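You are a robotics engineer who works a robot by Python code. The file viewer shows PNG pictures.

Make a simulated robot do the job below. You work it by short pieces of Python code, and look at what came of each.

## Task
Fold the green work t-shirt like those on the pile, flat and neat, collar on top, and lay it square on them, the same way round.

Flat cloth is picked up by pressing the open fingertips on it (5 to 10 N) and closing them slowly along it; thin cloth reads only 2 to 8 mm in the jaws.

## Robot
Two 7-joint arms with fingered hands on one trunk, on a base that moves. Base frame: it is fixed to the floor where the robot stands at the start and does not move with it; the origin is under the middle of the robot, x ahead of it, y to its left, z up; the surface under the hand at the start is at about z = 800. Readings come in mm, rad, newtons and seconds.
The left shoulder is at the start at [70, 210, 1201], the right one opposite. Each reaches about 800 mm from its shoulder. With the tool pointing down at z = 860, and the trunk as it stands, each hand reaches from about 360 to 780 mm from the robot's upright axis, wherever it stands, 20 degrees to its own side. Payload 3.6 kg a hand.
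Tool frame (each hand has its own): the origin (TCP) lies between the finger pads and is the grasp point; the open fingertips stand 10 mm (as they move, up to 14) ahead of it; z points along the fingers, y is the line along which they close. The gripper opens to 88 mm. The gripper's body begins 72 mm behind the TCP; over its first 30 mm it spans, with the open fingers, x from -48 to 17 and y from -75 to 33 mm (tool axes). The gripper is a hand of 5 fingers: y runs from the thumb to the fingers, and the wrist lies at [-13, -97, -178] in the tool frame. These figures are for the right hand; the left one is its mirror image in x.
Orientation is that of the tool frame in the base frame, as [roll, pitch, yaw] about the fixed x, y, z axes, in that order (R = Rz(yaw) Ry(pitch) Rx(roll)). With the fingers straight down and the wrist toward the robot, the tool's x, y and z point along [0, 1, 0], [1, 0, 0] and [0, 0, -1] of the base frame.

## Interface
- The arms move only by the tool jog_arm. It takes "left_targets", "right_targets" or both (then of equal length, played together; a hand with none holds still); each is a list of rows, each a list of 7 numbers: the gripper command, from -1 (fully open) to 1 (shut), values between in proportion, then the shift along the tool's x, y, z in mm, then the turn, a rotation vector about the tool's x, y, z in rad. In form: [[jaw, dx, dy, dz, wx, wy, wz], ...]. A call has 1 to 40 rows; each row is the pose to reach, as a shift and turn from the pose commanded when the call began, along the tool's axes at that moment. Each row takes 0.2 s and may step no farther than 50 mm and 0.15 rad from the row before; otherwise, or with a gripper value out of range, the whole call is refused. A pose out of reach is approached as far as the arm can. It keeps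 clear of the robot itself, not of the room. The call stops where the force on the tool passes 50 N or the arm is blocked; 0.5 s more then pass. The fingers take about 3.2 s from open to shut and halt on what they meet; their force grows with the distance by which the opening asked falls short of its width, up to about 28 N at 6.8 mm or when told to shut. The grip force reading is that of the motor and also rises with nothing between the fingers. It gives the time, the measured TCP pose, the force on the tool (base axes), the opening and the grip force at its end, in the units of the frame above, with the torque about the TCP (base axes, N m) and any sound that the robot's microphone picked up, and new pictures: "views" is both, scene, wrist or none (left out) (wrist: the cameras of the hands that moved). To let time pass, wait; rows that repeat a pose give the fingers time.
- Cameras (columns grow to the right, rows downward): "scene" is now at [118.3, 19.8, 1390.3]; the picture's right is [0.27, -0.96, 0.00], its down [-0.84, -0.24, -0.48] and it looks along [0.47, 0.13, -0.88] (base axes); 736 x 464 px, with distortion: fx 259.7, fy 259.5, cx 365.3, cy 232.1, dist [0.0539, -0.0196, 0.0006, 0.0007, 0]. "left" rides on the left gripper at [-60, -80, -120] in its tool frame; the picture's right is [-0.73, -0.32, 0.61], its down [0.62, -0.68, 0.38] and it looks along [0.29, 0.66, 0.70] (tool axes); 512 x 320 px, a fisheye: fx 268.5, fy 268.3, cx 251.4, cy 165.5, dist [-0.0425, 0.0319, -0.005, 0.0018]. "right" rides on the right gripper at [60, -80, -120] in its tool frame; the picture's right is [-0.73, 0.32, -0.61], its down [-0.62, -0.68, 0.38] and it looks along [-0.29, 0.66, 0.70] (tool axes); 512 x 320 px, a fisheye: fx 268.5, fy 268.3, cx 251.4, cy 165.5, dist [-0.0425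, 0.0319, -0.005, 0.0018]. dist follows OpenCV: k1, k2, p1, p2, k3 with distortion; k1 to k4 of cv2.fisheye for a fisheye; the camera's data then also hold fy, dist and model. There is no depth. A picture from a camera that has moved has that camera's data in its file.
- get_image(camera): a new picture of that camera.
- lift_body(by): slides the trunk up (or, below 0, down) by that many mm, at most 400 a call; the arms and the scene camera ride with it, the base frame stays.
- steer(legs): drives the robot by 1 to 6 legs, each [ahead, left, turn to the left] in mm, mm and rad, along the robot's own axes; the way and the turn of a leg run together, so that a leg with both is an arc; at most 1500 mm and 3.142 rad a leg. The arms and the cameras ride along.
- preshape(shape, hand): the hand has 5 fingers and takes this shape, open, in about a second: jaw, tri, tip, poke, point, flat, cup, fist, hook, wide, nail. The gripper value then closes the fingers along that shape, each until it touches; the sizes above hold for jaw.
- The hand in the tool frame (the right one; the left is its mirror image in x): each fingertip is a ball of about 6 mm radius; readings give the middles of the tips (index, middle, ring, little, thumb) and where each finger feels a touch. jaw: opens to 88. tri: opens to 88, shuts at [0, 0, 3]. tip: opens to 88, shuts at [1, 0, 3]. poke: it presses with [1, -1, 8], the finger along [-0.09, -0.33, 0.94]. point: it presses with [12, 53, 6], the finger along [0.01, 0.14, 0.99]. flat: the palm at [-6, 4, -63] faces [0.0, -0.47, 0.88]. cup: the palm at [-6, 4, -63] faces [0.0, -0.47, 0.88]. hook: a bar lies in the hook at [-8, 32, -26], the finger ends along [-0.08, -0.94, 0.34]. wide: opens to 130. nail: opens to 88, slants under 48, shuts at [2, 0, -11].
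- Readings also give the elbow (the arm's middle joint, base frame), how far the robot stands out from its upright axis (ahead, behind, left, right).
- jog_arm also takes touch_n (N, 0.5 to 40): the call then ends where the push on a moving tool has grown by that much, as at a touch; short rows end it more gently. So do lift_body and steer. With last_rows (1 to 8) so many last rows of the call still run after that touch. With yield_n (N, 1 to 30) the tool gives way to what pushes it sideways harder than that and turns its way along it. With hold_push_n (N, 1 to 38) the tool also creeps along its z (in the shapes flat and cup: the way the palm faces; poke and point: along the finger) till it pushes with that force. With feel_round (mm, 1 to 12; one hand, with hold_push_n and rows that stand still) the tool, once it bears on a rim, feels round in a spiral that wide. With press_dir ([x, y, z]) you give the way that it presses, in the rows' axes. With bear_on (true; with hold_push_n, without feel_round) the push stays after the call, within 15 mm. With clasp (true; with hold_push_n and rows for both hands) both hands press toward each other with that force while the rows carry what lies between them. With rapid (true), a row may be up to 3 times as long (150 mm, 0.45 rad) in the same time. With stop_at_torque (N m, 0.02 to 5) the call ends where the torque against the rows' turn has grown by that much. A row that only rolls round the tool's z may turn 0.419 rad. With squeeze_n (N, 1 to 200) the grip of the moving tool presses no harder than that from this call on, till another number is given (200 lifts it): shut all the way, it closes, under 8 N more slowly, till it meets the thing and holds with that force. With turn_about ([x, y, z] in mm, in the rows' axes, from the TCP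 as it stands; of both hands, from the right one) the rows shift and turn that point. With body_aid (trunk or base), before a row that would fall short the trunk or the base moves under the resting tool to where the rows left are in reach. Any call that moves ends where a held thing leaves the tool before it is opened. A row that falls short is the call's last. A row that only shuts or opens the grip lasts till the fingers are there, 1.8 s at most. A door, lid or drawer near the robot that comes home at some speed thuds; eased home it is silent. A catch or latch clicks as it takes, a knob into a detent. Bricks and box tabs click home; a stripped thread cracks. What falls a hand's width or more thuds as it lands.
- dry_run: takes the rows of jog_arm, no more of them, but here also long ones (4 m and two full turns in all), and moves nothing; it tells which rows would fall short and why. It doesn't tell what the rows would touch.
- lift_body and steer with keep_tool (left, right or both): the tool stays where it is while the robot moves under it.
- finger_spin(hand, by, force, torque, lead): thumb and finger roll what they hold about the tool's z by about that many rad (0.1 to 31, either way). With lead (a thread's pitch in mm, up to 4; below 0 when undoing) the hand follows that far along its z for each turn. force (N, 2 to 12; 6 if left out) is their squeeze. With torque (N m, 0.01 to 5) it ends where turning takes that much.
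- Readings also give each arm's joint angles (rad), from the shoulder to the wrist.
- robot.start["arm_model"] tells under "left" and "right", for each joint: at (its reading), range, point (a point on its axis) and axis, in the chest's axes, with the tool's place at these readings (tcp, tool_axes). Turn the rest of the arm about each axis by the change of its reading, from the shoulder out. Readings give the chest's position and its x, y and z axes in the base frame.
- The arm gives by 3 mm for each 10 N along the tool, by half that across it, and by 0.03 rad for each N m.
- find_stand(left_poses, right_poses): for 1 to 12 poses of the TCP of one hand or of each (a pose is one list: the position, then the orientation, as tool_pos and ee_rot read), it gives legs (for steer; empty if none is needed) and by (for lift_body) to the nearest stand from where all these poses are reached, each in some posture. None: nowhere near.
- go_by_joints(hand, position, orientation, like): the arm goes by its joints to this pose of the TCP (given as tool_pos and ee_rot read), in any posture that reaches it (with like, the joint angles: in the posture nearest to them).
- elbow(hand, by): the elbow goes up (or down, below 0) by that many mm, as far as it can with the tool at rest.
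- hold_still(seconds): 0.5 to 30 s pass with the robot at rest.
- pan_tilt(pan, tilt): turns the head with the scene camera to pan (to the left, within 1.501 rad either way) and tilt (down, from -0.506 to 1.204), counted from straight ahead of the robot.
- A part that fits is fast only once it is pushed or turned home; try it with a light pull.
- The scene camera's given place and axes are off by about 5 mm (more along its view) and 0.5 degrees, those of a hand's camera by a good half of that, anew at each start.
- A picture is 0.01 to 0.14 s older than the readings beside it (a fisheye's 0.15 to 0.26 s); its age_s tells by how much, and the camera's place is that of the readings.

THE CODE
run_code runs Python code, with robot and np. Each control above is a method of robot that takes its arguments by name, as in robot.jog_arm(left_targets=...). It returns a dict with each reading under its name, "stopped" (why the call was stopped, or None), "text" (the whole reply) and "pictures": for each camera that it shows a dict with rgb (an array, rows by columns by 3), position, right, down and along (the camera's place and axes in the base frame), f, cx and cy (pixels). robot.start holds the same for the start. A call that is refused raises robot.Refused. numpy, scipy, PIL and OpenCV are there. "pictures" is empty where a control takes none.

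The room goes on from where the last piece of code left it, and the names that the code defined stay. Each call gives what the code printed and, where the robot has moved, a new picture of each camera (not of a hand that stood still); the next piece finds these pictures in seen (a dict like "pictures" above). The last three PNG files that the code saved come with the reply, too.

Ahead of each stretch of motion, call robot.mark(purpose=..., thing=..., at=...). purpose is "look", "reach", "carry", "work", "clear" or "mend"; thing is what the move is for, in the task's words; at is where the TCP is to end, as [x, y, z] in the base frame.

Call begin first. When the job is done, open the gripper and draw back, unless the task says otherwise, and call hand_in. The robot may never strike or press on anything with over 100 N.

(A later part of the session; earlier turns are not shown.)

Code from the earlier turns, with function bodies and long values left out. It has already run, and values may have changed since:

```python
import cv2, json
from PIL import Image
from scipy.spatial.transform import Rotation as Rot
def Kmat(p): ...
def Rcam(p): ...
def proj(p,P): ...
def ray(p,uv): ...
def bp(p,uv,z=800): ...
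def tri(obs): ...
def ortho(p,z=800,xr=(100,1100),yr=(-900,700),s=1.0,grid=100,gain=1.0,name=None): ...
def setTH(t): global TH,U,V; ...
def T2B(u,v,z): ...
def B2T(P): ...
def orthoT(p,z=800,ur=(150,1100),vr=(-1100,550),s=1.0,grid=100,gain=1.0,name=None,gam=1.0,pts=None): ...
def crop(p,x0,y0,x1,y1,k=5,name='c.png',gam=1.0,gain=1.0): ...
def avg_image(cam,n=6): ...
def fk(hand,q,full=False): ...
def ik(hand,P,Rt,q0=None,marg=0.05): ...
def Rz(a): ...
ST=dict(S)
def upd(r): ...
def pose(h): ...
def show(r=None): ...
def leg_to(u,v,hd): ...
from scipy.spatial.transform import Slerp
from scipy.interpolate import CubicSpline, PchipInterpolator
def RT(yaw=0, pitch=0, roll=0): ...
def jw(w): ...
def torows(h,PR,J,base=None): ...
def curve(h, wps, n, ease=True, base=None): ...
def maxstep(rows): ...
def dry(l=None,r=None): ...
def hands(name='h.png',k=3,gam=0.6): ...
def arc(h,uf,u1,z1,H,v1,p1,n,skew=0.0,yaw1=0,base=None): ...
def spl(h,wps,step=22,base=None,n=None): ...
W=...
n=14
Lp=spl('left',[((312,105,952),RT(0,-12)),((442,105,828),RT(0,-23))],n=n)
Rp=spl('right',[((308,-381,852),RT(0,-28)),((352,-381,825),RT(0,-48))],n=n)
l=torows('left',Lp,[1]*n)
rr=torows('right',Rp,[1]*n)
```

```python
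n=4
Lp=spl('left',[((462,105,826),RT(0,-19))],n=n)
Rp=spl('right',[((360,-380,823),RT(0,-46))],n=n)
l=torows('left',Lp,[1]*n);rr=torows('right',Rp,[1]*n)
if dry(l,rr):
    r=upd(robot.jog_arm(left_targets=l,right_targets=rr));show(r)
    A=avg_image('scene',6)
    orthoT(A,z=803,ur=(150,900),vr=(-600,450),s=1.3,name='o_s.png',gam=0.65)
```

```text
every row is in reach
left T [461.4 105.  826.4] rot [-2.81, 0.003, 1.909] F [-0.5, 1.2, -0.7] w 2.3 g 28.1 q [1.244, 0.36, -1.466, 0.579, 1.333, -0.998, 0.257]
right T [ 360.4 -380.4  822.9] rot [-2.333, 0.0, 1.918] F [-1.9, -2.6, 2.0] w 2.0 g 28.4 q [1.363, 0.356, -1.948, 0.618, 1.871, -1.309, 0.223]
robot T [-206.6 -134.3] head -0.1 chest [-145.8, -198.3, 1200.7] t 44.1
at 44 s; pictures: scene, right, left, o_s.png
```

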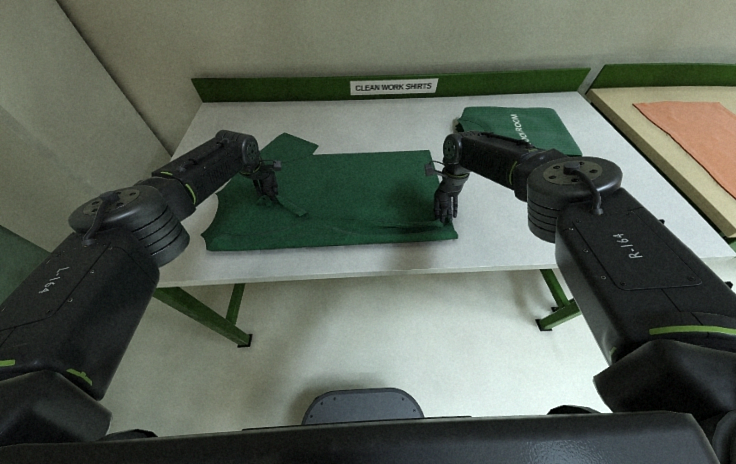

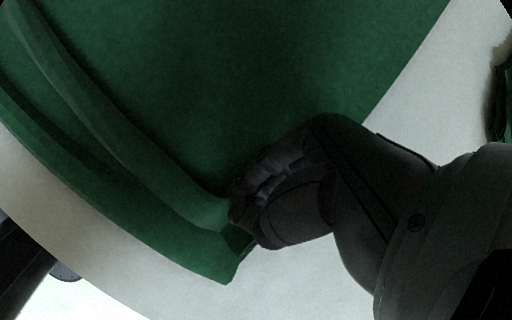

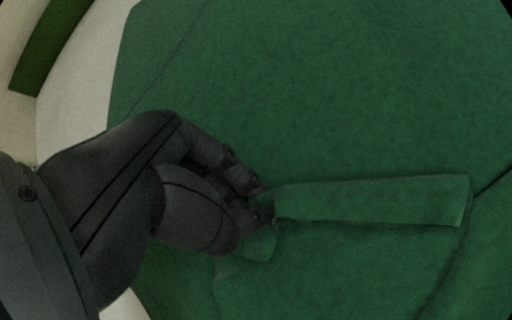

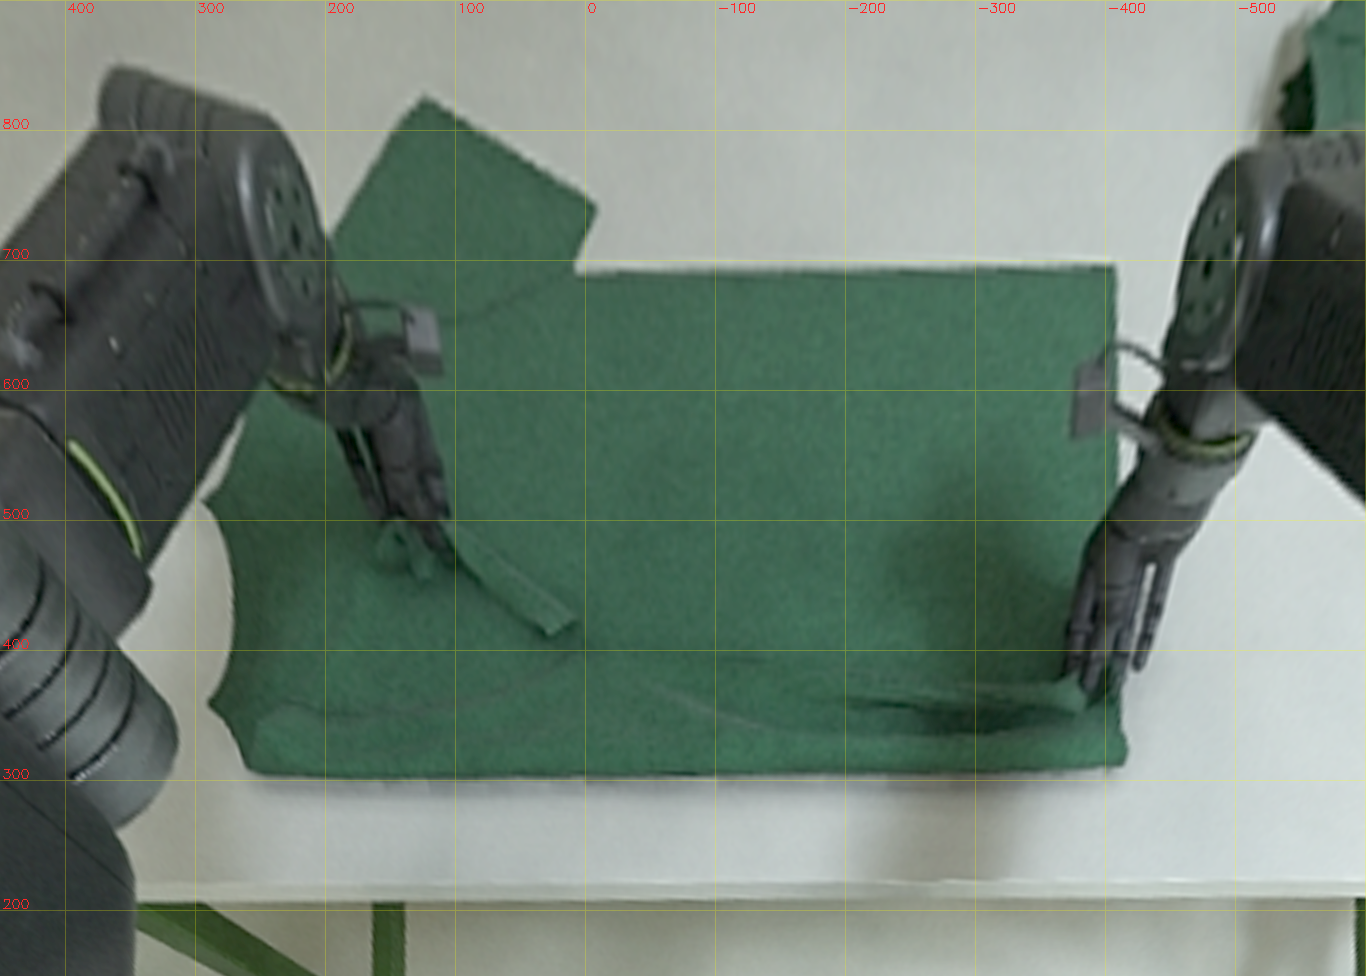

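```python
n=9
Lp=spl('left',[((470,105,829),RT(0,-8))],n=n)
Rp=spl('right',[((372,-380,829),RT(0,-15))],n=n)
l=torows('left',Lp,np.linspace(1,jw(54),n+1)[1:]);rr=torows('right',Rp,np.linspace(1,jw(50),n+1)[1:])
if dry(l,rr):
    robot.mark(purpose='clear',thing='near side of the green t-shirt',at=T2B(470,105,829).tolist())
    r=upd(robot.jog_arm(left_targets=l,right_targets=rr));show(r)
    A=avg_image('scene',6)
    orthoT(A,z=803,ur=(150,900),vr=(-600,450),s=1.3,name='o_s.png',gam=0.65)
    HL,HR=hands()
```

```text
every row is in reach
left T [470.3 105.2 829. ] rot [-3.004, 0.0, 1.911] F [0.2, 0.4, -0.2] w 54.1 g 0.1 q [1.237, 0.513, -1.557, 0.887, 1.178, -0.812, 0.525]
right T [ 371.4 -380.6  829.5] rot [-2.88, 0.002, 1.906] F [-0.5, -0.9, 0.8] w 49.5 g 0.0 q [1.578, 0.693, -2.169, 1.419, 1.299, -0.717, 0.951]
robot T [-206.6 -134.3] head -0.1 chest [-146.0, -198.6, 1201.4] t 47.3
at 47 s; pictures: scene, right, left, o_s.png, h.png
```

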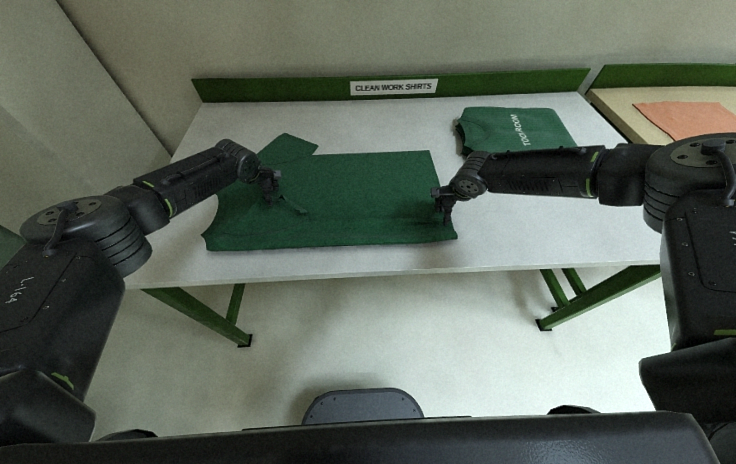

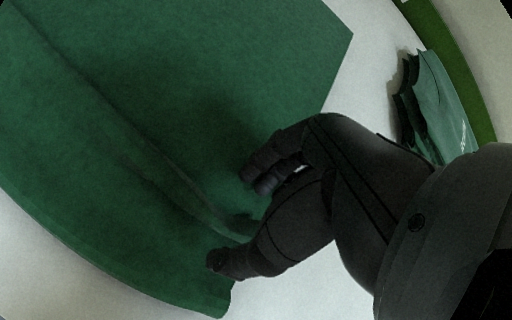

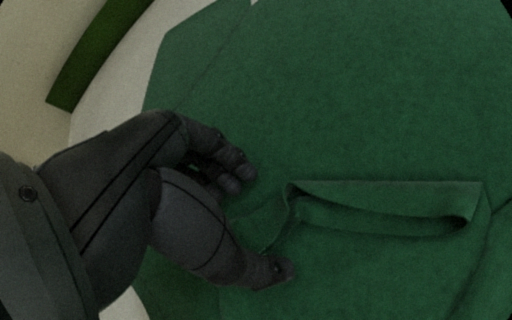

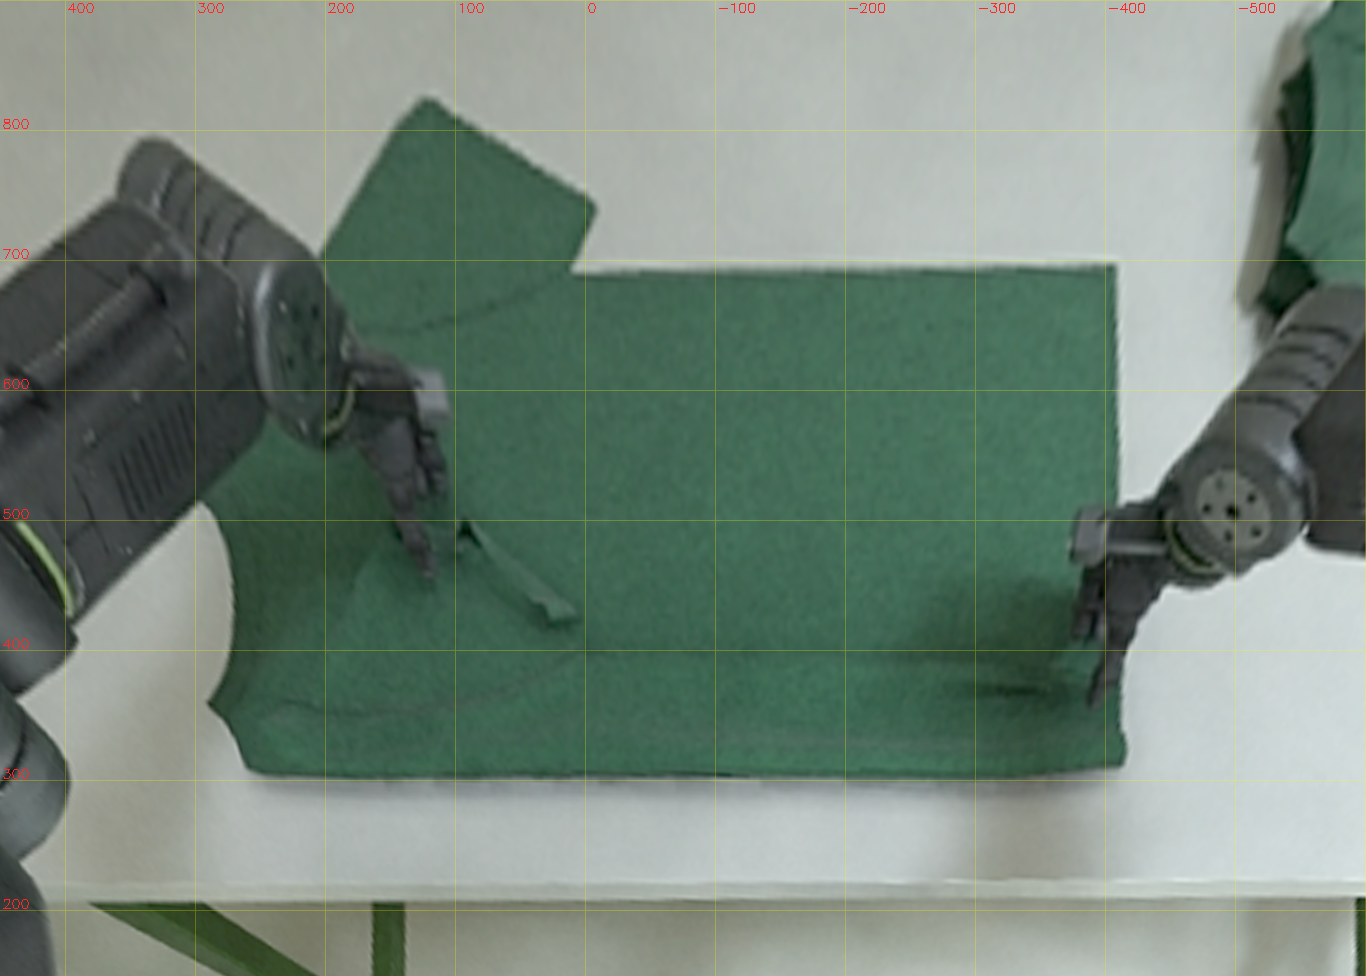

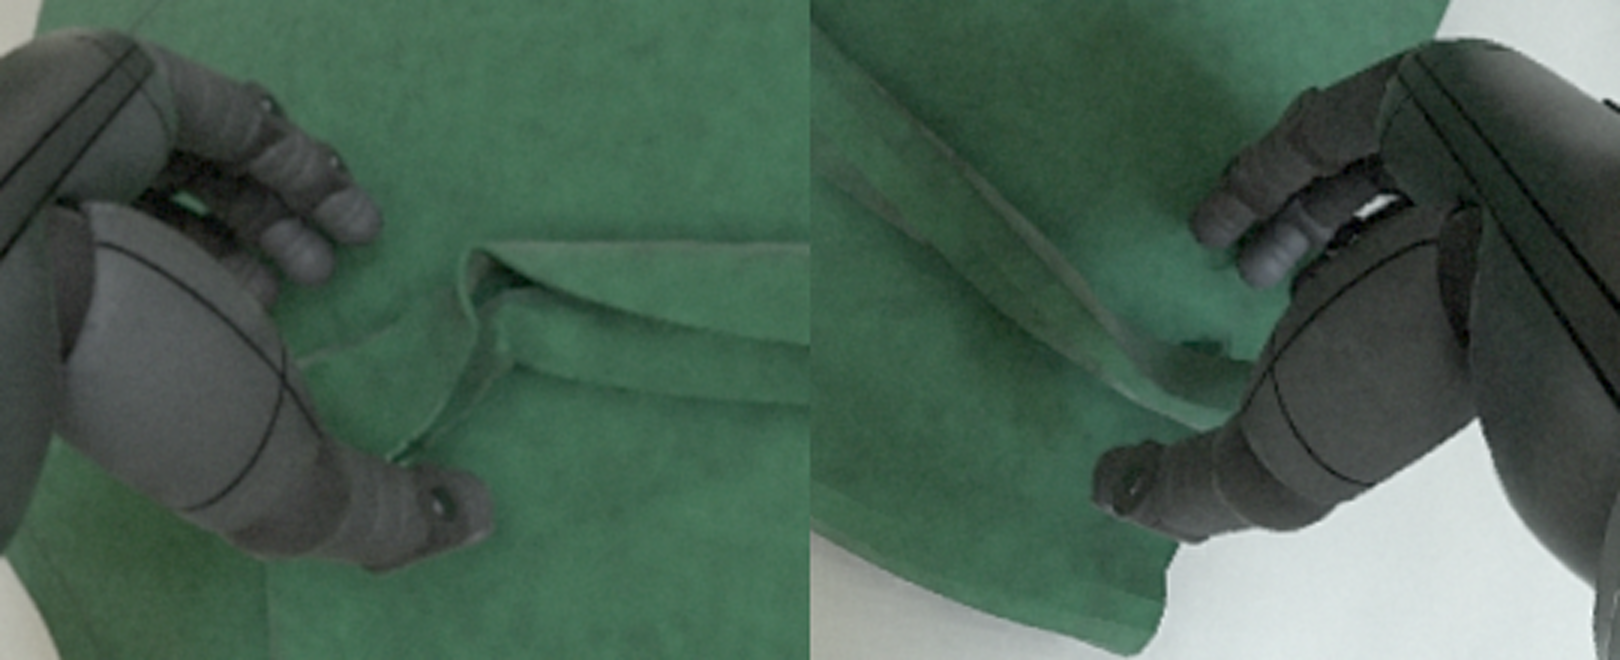

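```python
n=14
Lp=spl('left',[((478,98,825),RT(-12,14)),((510,82,826),RT(-20,20)),((548,62,827),RT(-22,24)),((560,60,870),RT(-12,20))],n=n)
Rp=spl('right',[((388,-380,826),RT(0,10)),((415,-380,824),RT(0,16)),((450,-380,824),RT(0,18)),((470,-380,870),RT(0,12))],n=n)
l=torows('left',Lp,[jw(54)]*n);rr=torows('right',Rp,[jw(50)]*n)
print(maxstep(l),maxstep(rr))
for (p,R) in Lp: print(B2T(p+R@np.array([0,-33,1.7])).round(),end=' ')
print()
for (p,R) in Rp: print(B2T(p+R@np.array([0,-31,1.7])).round(),end=' ')
if maxstep(l)[1]<0.15 and maxstep(rr)[1]<0.15 and dry(l,rr):
    robot.mark(purpose='work',thing='smooth the cuff and hem edge of the green t-shirt',at=T2B(560,60,870).tolist())
    r=upd(robot.jog_arm(left_targets=l,right_targets=rr));show(r)
    A=avg_image('scene',6)
    orthoT(A,z=803,ur=(150,900),vr=(-600,450),s=1.3,name='o_s.png',gam=0.65)
    HL,HR=hands()
```

```text
(np.float64(13.6), np.float64(0.252)) (np.float64(12.3), np.float64(0.196))
[442. 105. 822.] [450. 103. 815.] [458. 100. 814.] [468.  97. 814.] [479.  93. 813.] [490.  88. 813.] [502.  82. 812.] [513.  76. 812.] [521.  73. 812.] [524.  70. 816.] [527.  68. 825.] [529.  67. 836.] [530.  66. 847.] [530.  66. 857.] 
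[ 346. -380.  829.] [ 354. -380.  822.] [ 364. -380.  818.] [ 374. -380.  816.] [ 384. -380.  814.] [ 396. -380.  814.] [ 408. -380.  813.] [ 419. -380.  813.] [ 425. -380.  815.] [ 431. -380.  821.] [ 435. -380.  831.] [ 438. -380.  842.] [ 439. -380.  852.] [ 440. -380.  862.]
at 47 s; pictures: none, as the robot has not moved
```

```python
def spl(h,wps,step=22,base=None,n=None,rw=200):
    p0,R0=base if base is not None else pose(h)
    P=np.array([p0]+[T2B(*w[0]) for w in wps]);Rs=Rot.from_matrix([R0]+[w[1] for w in wps])
    d=np.maximum(np.linalg.norm(np.diff(P,axis=0),axis=1),np.array([rw*(Rs[i].inv()*Rs[i+1]).magnitude() for i in range(len(wps))]))+1e-3
    s=np.r_[0,np.cumsum(d)]/d.sum()
    if n is None:n=int(np.ceil(d.sum()/step))
    t=np.arange(1,n+1)/n;t=np.clip(0.6*t+0.4*(3*t**2-2*t**3),0,s[-1])
    f=PchipInterpolator(s,P);sl=Slerp(s,Rs)
    return [(f(x),sl(x).as_matrix()) for x in t]
n=15
Lp=spl('left',[((478,98,825),RT(-12,14)),((510,82,826),RT(-20,20)),((548,62,827),RT(-22,24)),((560,60,870),RT(-12,20))],n=n)
Rp=spl('right',[((388,-380,826),RT(0,10)),((415,-380,824),RT(0,16)),((450,-380,824),RT(0,18)),((470,-380,870),RT(0,12))],n=n)
l=torows('left',Lp,[jw(54)]*n);rr=torows('right',Rp,[jw(50)]*n)
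print(maxstep(l),maxstep(rr))
if maxstep(l)[1]<0.15 and maxstep(rr)[1]<0.15 and dry(l,rr):
    robot.mark(purpose='work',thing='smooth the cuff and hem edge of the green t-shirt',at=T2B(560,60,870).tolist())
    r=upd(robot.jog_arm(left_targets=l,right_targets=rr));show(r)
    A=avg_image('scene',6)
    orthoT(A,z=803,ur=(150,900),vr=(-600,450),s=1.3,name='o_s.png',gam=0.65)
    HL,HR=hands()
```

```text
(np.float64(19.5), np.float64(0.082)) (np.float64(17.3), np.float64(0.077))
every row is in reach
left T [561.9  60.7 870. ] rot [2.792, -0.003, 1.703] F [-0.1, 0.2, 0.4] w 53.8 g 0.0 q [1.464, 0.284, -2.381, 0.665, 1.103, -0.016, 1.136]
right T [ 469.9 -380.   870.2] rot [2.929, 0.0, 1.913] F [0.2, 1.0, -1.3] w 49.8 g 0.1 q [1.517, 0.679, -2.075, 1.34, 0.59, -0.55, 1.456]
robot T [-206.6 -134.3] head -0.1 chest [-145.6, -198.7, 1200.0] t 51.1
at 51 s; pictures: scene, right, left, o_s.png, h.png
```

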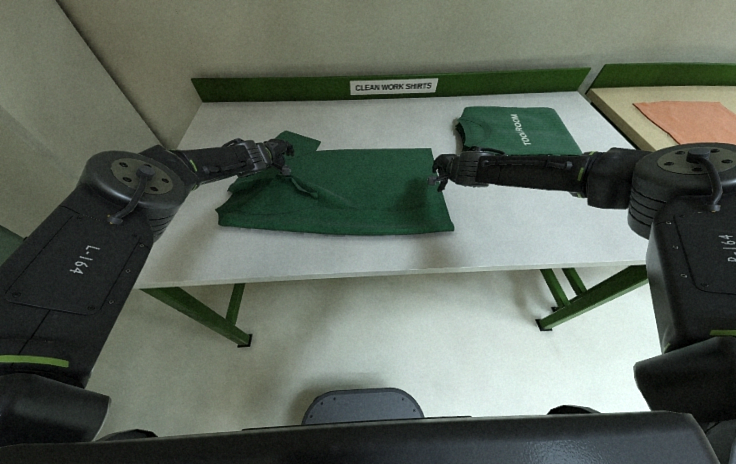

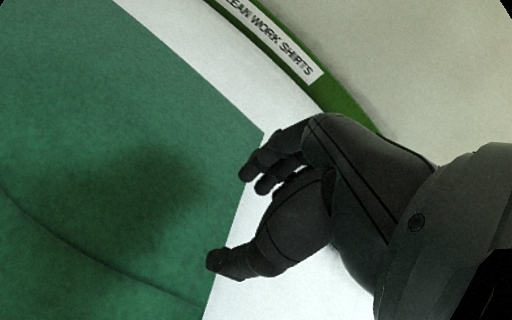

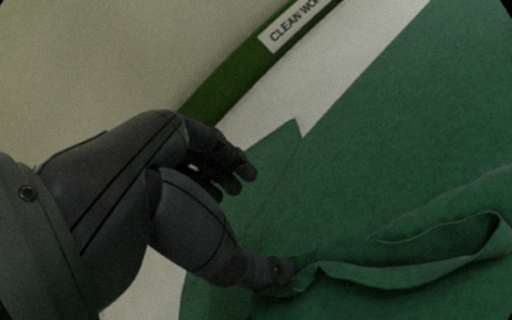

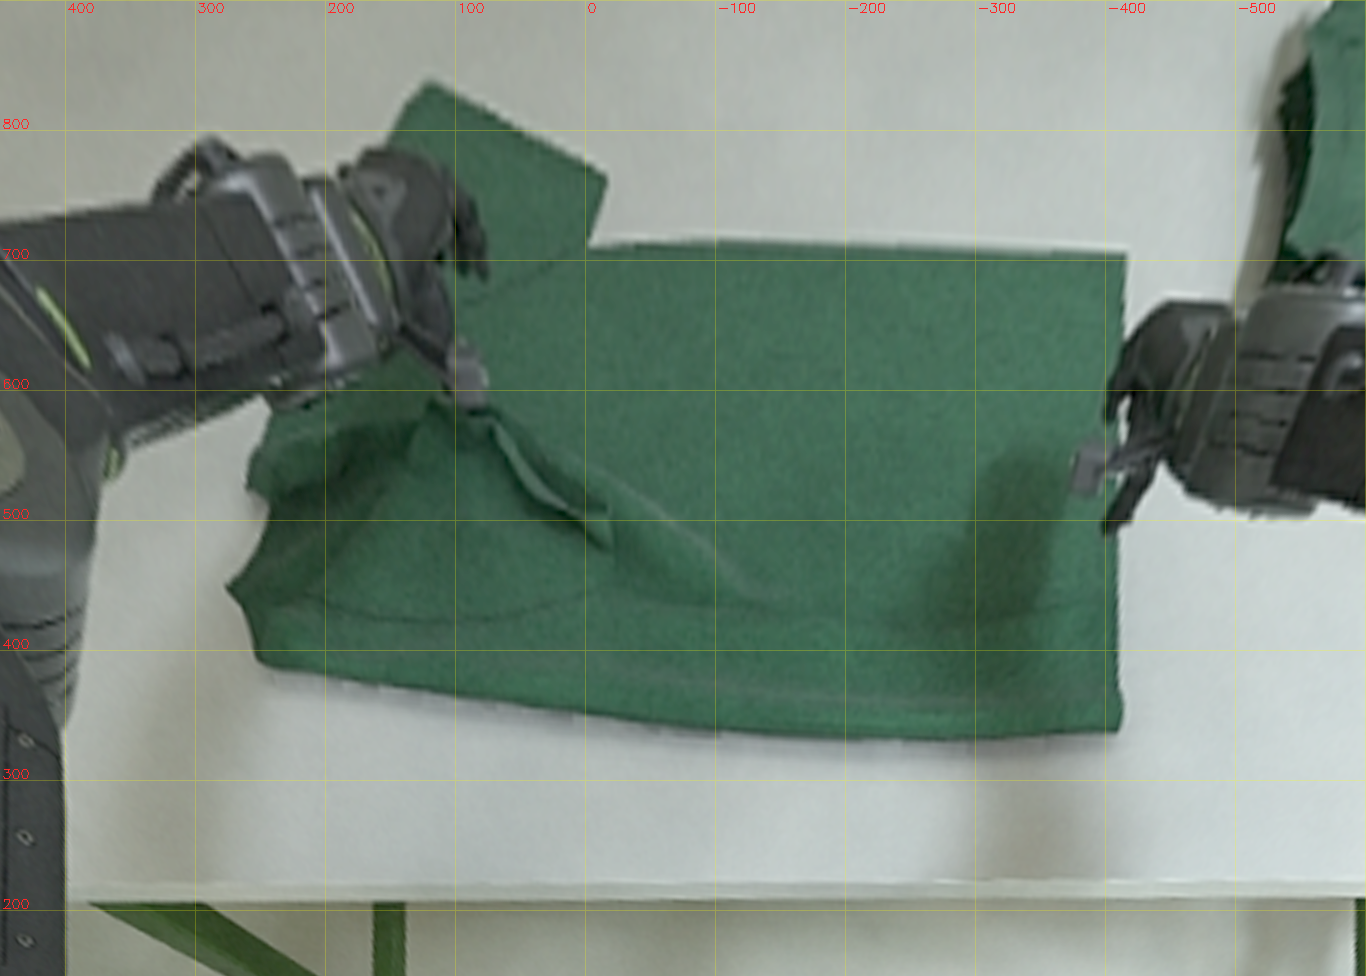

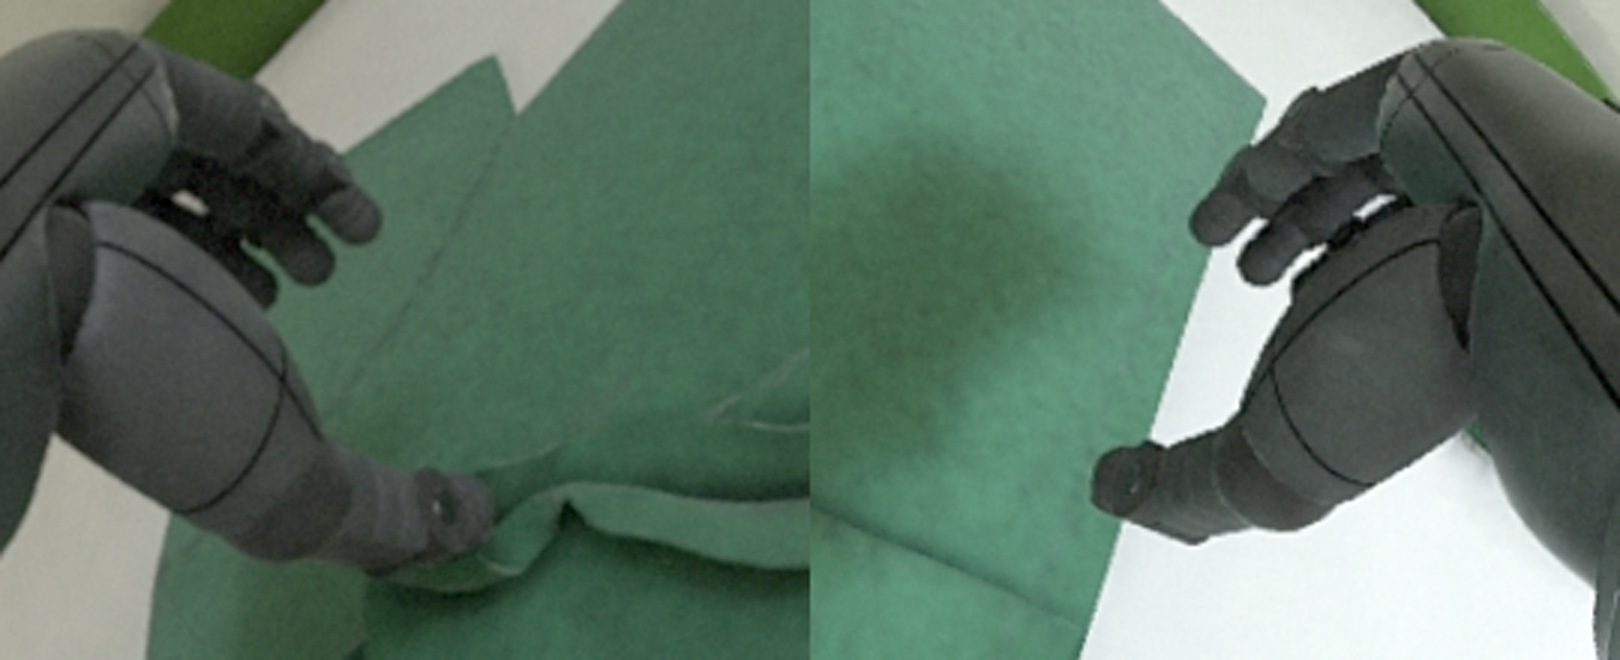

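```python
A=avg_image('scene',12)
def enh(a,lo=0,hi=110):
    g=a.astype(float)[...,1]
    return np.clip((g-lo)/(hi-lo)*255,0,255).astype(np.uint8)
def cropg(p,x0,y0,x1,y1,k=5,name='c.png',lo=10,hi=100):
    a=cv2.resize(enh(p['rgb'][y0:y1,x0:x1],lo,hi),None,fx=k,fy=k,interpolation=cv2.INTER_CUBIC)
    if name:Image.fromarray(a).save(name)
    return a
cropg(A,200,120,470,250,6,'c.png')
HL=avg_image('left',8);HR=avg_image('right',8)
Image.fromarray(np.hstack([cropg(HL,150,0,512,320,2.3,None,0,100),cropg(HR,0,0,362,320,2.3,None,0,130)])).save('h.png')
```

```text
at 51 s; pictures: c.png, h.png
```

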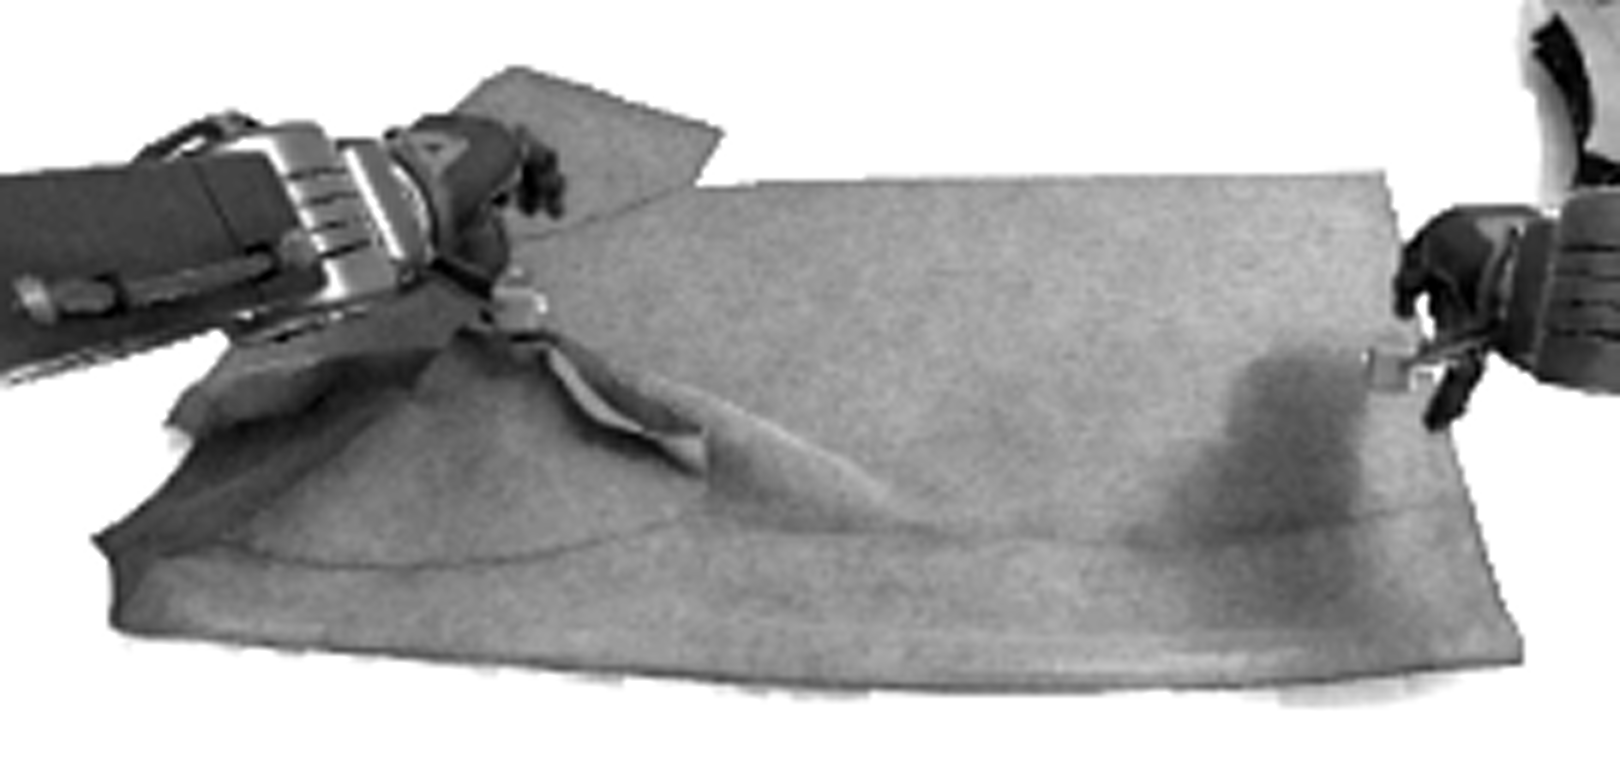

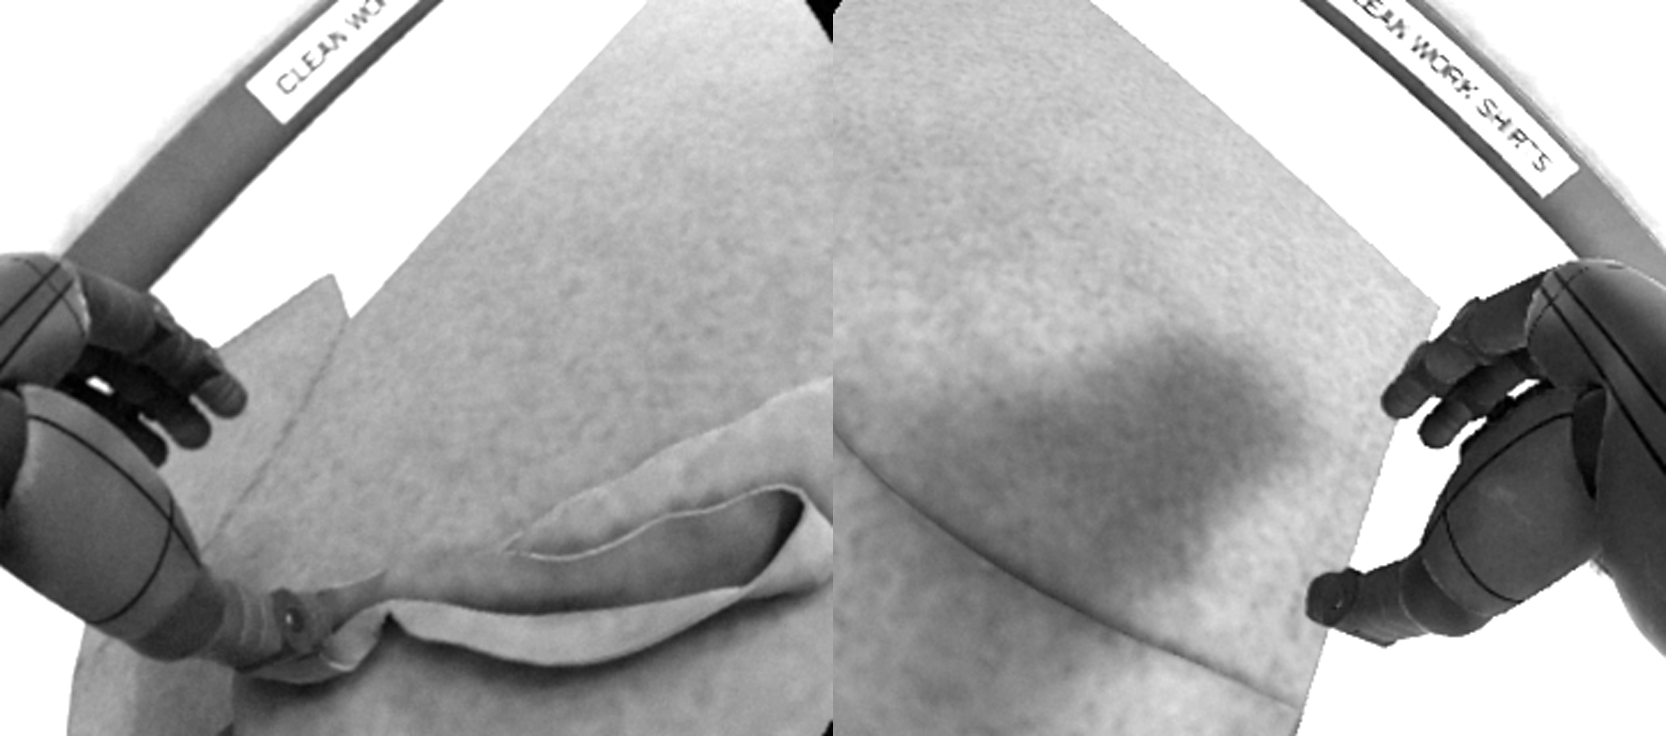

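```python
n=10
Lp=spl('left',[((450,120,885),RT(0,0)),((372,160,856),RT(0,-12))],n=n)
Rp=spl('right',[((390,-372,872),RT(0,-2)),((324,-365,856),RT(0,-12))],n=n)
l=torows('left',Lp,np.linspace(jw(54),jw(50),n));rr=torows('right',Rp,[jw(50)]*n)
print(maxstep(l),maxstep(rr))
if dry(l,rr):
    robot.mark(purpose='mend',thing='pull the wave out of the green t-shirt by its near fold',at=T2B(372,160,825).tolist())
    r=upd(robot.jog_arm(left_targets=l,right_targets=rr));show(r)
    A=avg_image('scene',8)
    orthoT(A,z=803,ur=(150,900),vr=(-600,450),s=1.3,name='o_s.png',gam=0.65)
    HL=avg_image('left',6);HR=avg_image('right',6)
    Image.fromarray(np.hstack([cropg(HL,100,0,512,320,2,None,0,100),cropg(HR,0,0,412,320,2,None,0,130)])).save('h.png')
```

```text
(np.float64(25.7), np.float64(0.084)) (np.float64(17.5), np.float64(0.055))
every row is in reach
left T [369.5 159.4 856.6] rot [-2.927, 0.003, 1.912] F [-0.4, 0.8, -0.1] w 50.8 g 0.0 q [1.637, 0.85, -2.166, 1.473, 1.316, -0.695, 0.824]
right T [ 323.7 -364.4  855.7] rot [-2.932, 0.005, 1.911] F [-0.3, -0.9, 0.3] w 49.8 g 0.1 q [1.634, 0.829, -2.145, 1.747, 1.037, -0.831, 1.211]
robot T [-206.6 -134.3] head -0.1 chest [-146.7, -198.5, 1200.8] t 54.4
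at 54 s; pictures: scene, right, left, o_s.png, h.png
```

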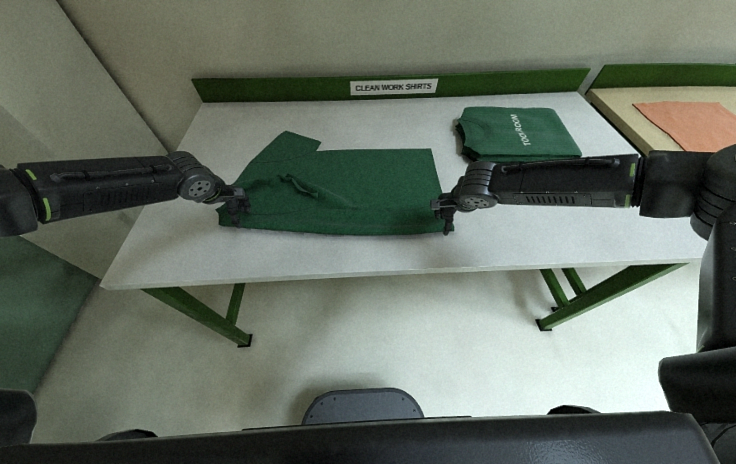

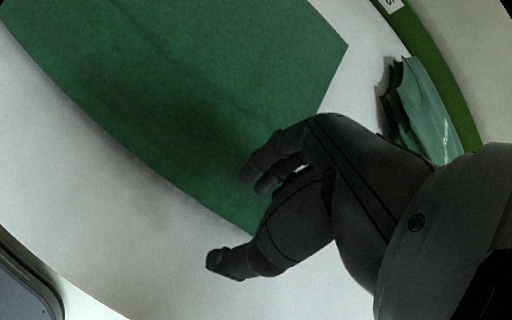

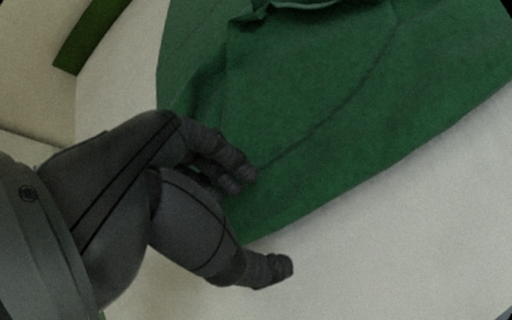

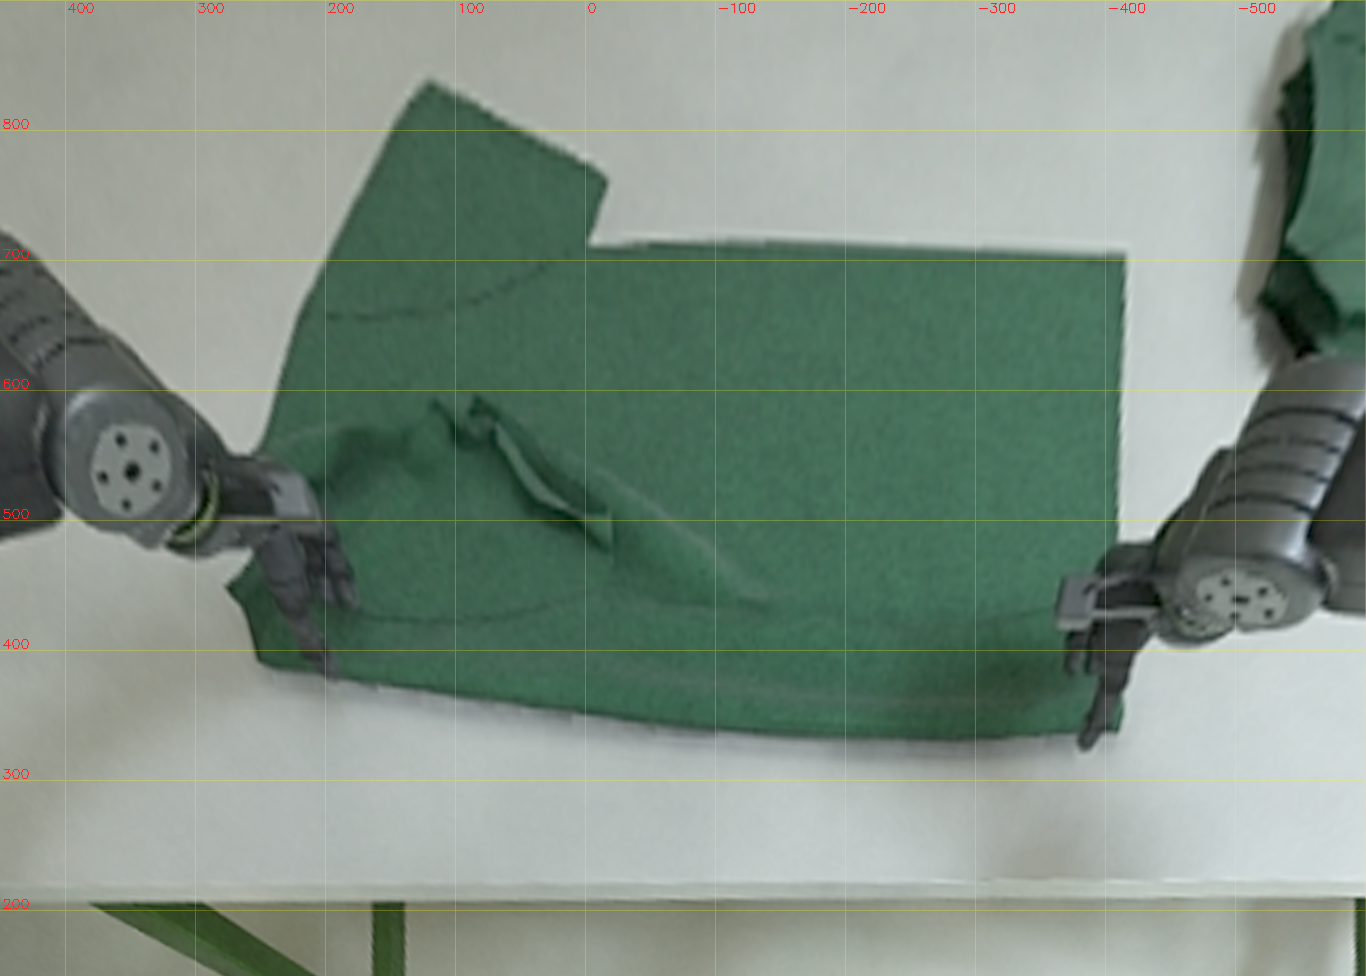

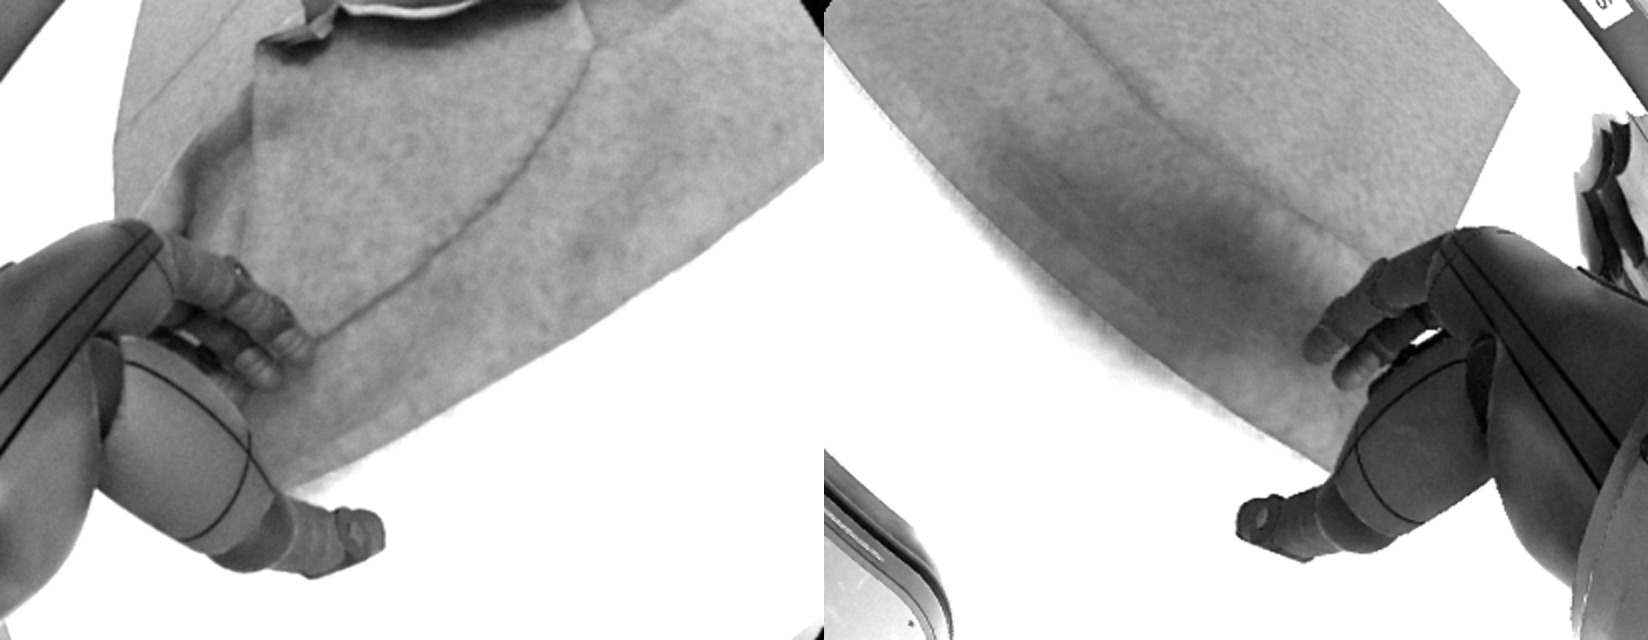

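```python
n=3
l=torows('left',spl('left',[((369,158,831),RT(0,-12))],n=n),[jw(50)]*n)
rr=torows('right',spl('right',[((324,-365,831),RT(0,-12))],n=n),[jw(50)]*n)
r=upd(robot.jog_arm(left_targets=l,right_targets=rr));show(r)
r=upd(robot.jog_arm(left_targets=[[jw(50),0,0,0,0,0,0]]*4,right_targets=[[jw(50),0,0,0,0,0,0]]*4,hold_push_n=3.5));show(r)
print([ (k,v) for k,v in r.items() if 'touch' in k or 'feel' in k])
def shift_rows(h,d,n,j):
    p,R=pose(h);t=np.arange(1,n+1)/n;t=0.6*t+0.4*(3*t**2-2*t**3)
    w=R.T@T2B(*d)
    return [[j]+(w*x).tolist()+[0,0,0] for x in t]
if ST['left_contact_force'][2]>2 and ST['right_contact_force'][2]>2:
    r=upd(robot.jog_arm(left_targets=shift_rows('left',(-88,16,0),10,jw(50)),right_targets=shift_rows('right',(-34,0,0),10,jw(50)),hold_push_n=3.5));show(r)
A=avg_image('scene',8)
orthoT(A,z=803,ur=(150,900),vr=(-600,450),s=1.3,name='o_s.png',gam=0.65)
HL=avg_image('left',6);HR=avg_image('right',6)
Image.fromarray(np.hstack([cropg(HL,100,0,512,320,2,None,0,100),cropg(HR,0,0,412,320,2,None,0,130)])).save('h.png')
```

```text
left T [369.3 157.8 831.1] rot [-2.936, -0.003, 1.91] F [-0.5, 0.4, 0.0] w 50.8 g 0.1 q [1.576, 0.822, -2.166, 1.438, 1.257, -0.653, 0.867]
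right T [ 325.  -364.9  831.3] rot [-2.93, -0.003, 1.909] F [-0.4, -1.2, 0.7] w 49.8 g 0.1 q [1.571, 0.81, -2.142, 1.696, 0.998, -0.785, 1.227]
robot T [-206.6 -134.3] head -0.1 chest [-146.5, -198.4, 1200.8] t 55.3
left T [367.4 158.  825. ] rot [-2.936, -0.003, 1.91] F [0.2, 1.2, 0.0] w 50.8 g 0.2 q [1.56, 0.82, -2.166, 1.433, 1.243, -0.642, 0.88]
right T [ 323.2 -364.5  826.5] rot [-2.932, -0.003, 1.91] F [-0.5, -1.1, 0.8] w 49.8 g 0.0 q [1.559, 0.808, -2.142, 1.695, 0.983, -0.782, 1.237]
robot T [-206.6 -134.3] head -0.1 chest [-146.7, -198.4, 1200.8] t 56.7
[]
at 57 s; pictures: scene, right, left, o_s.png, h.png
```

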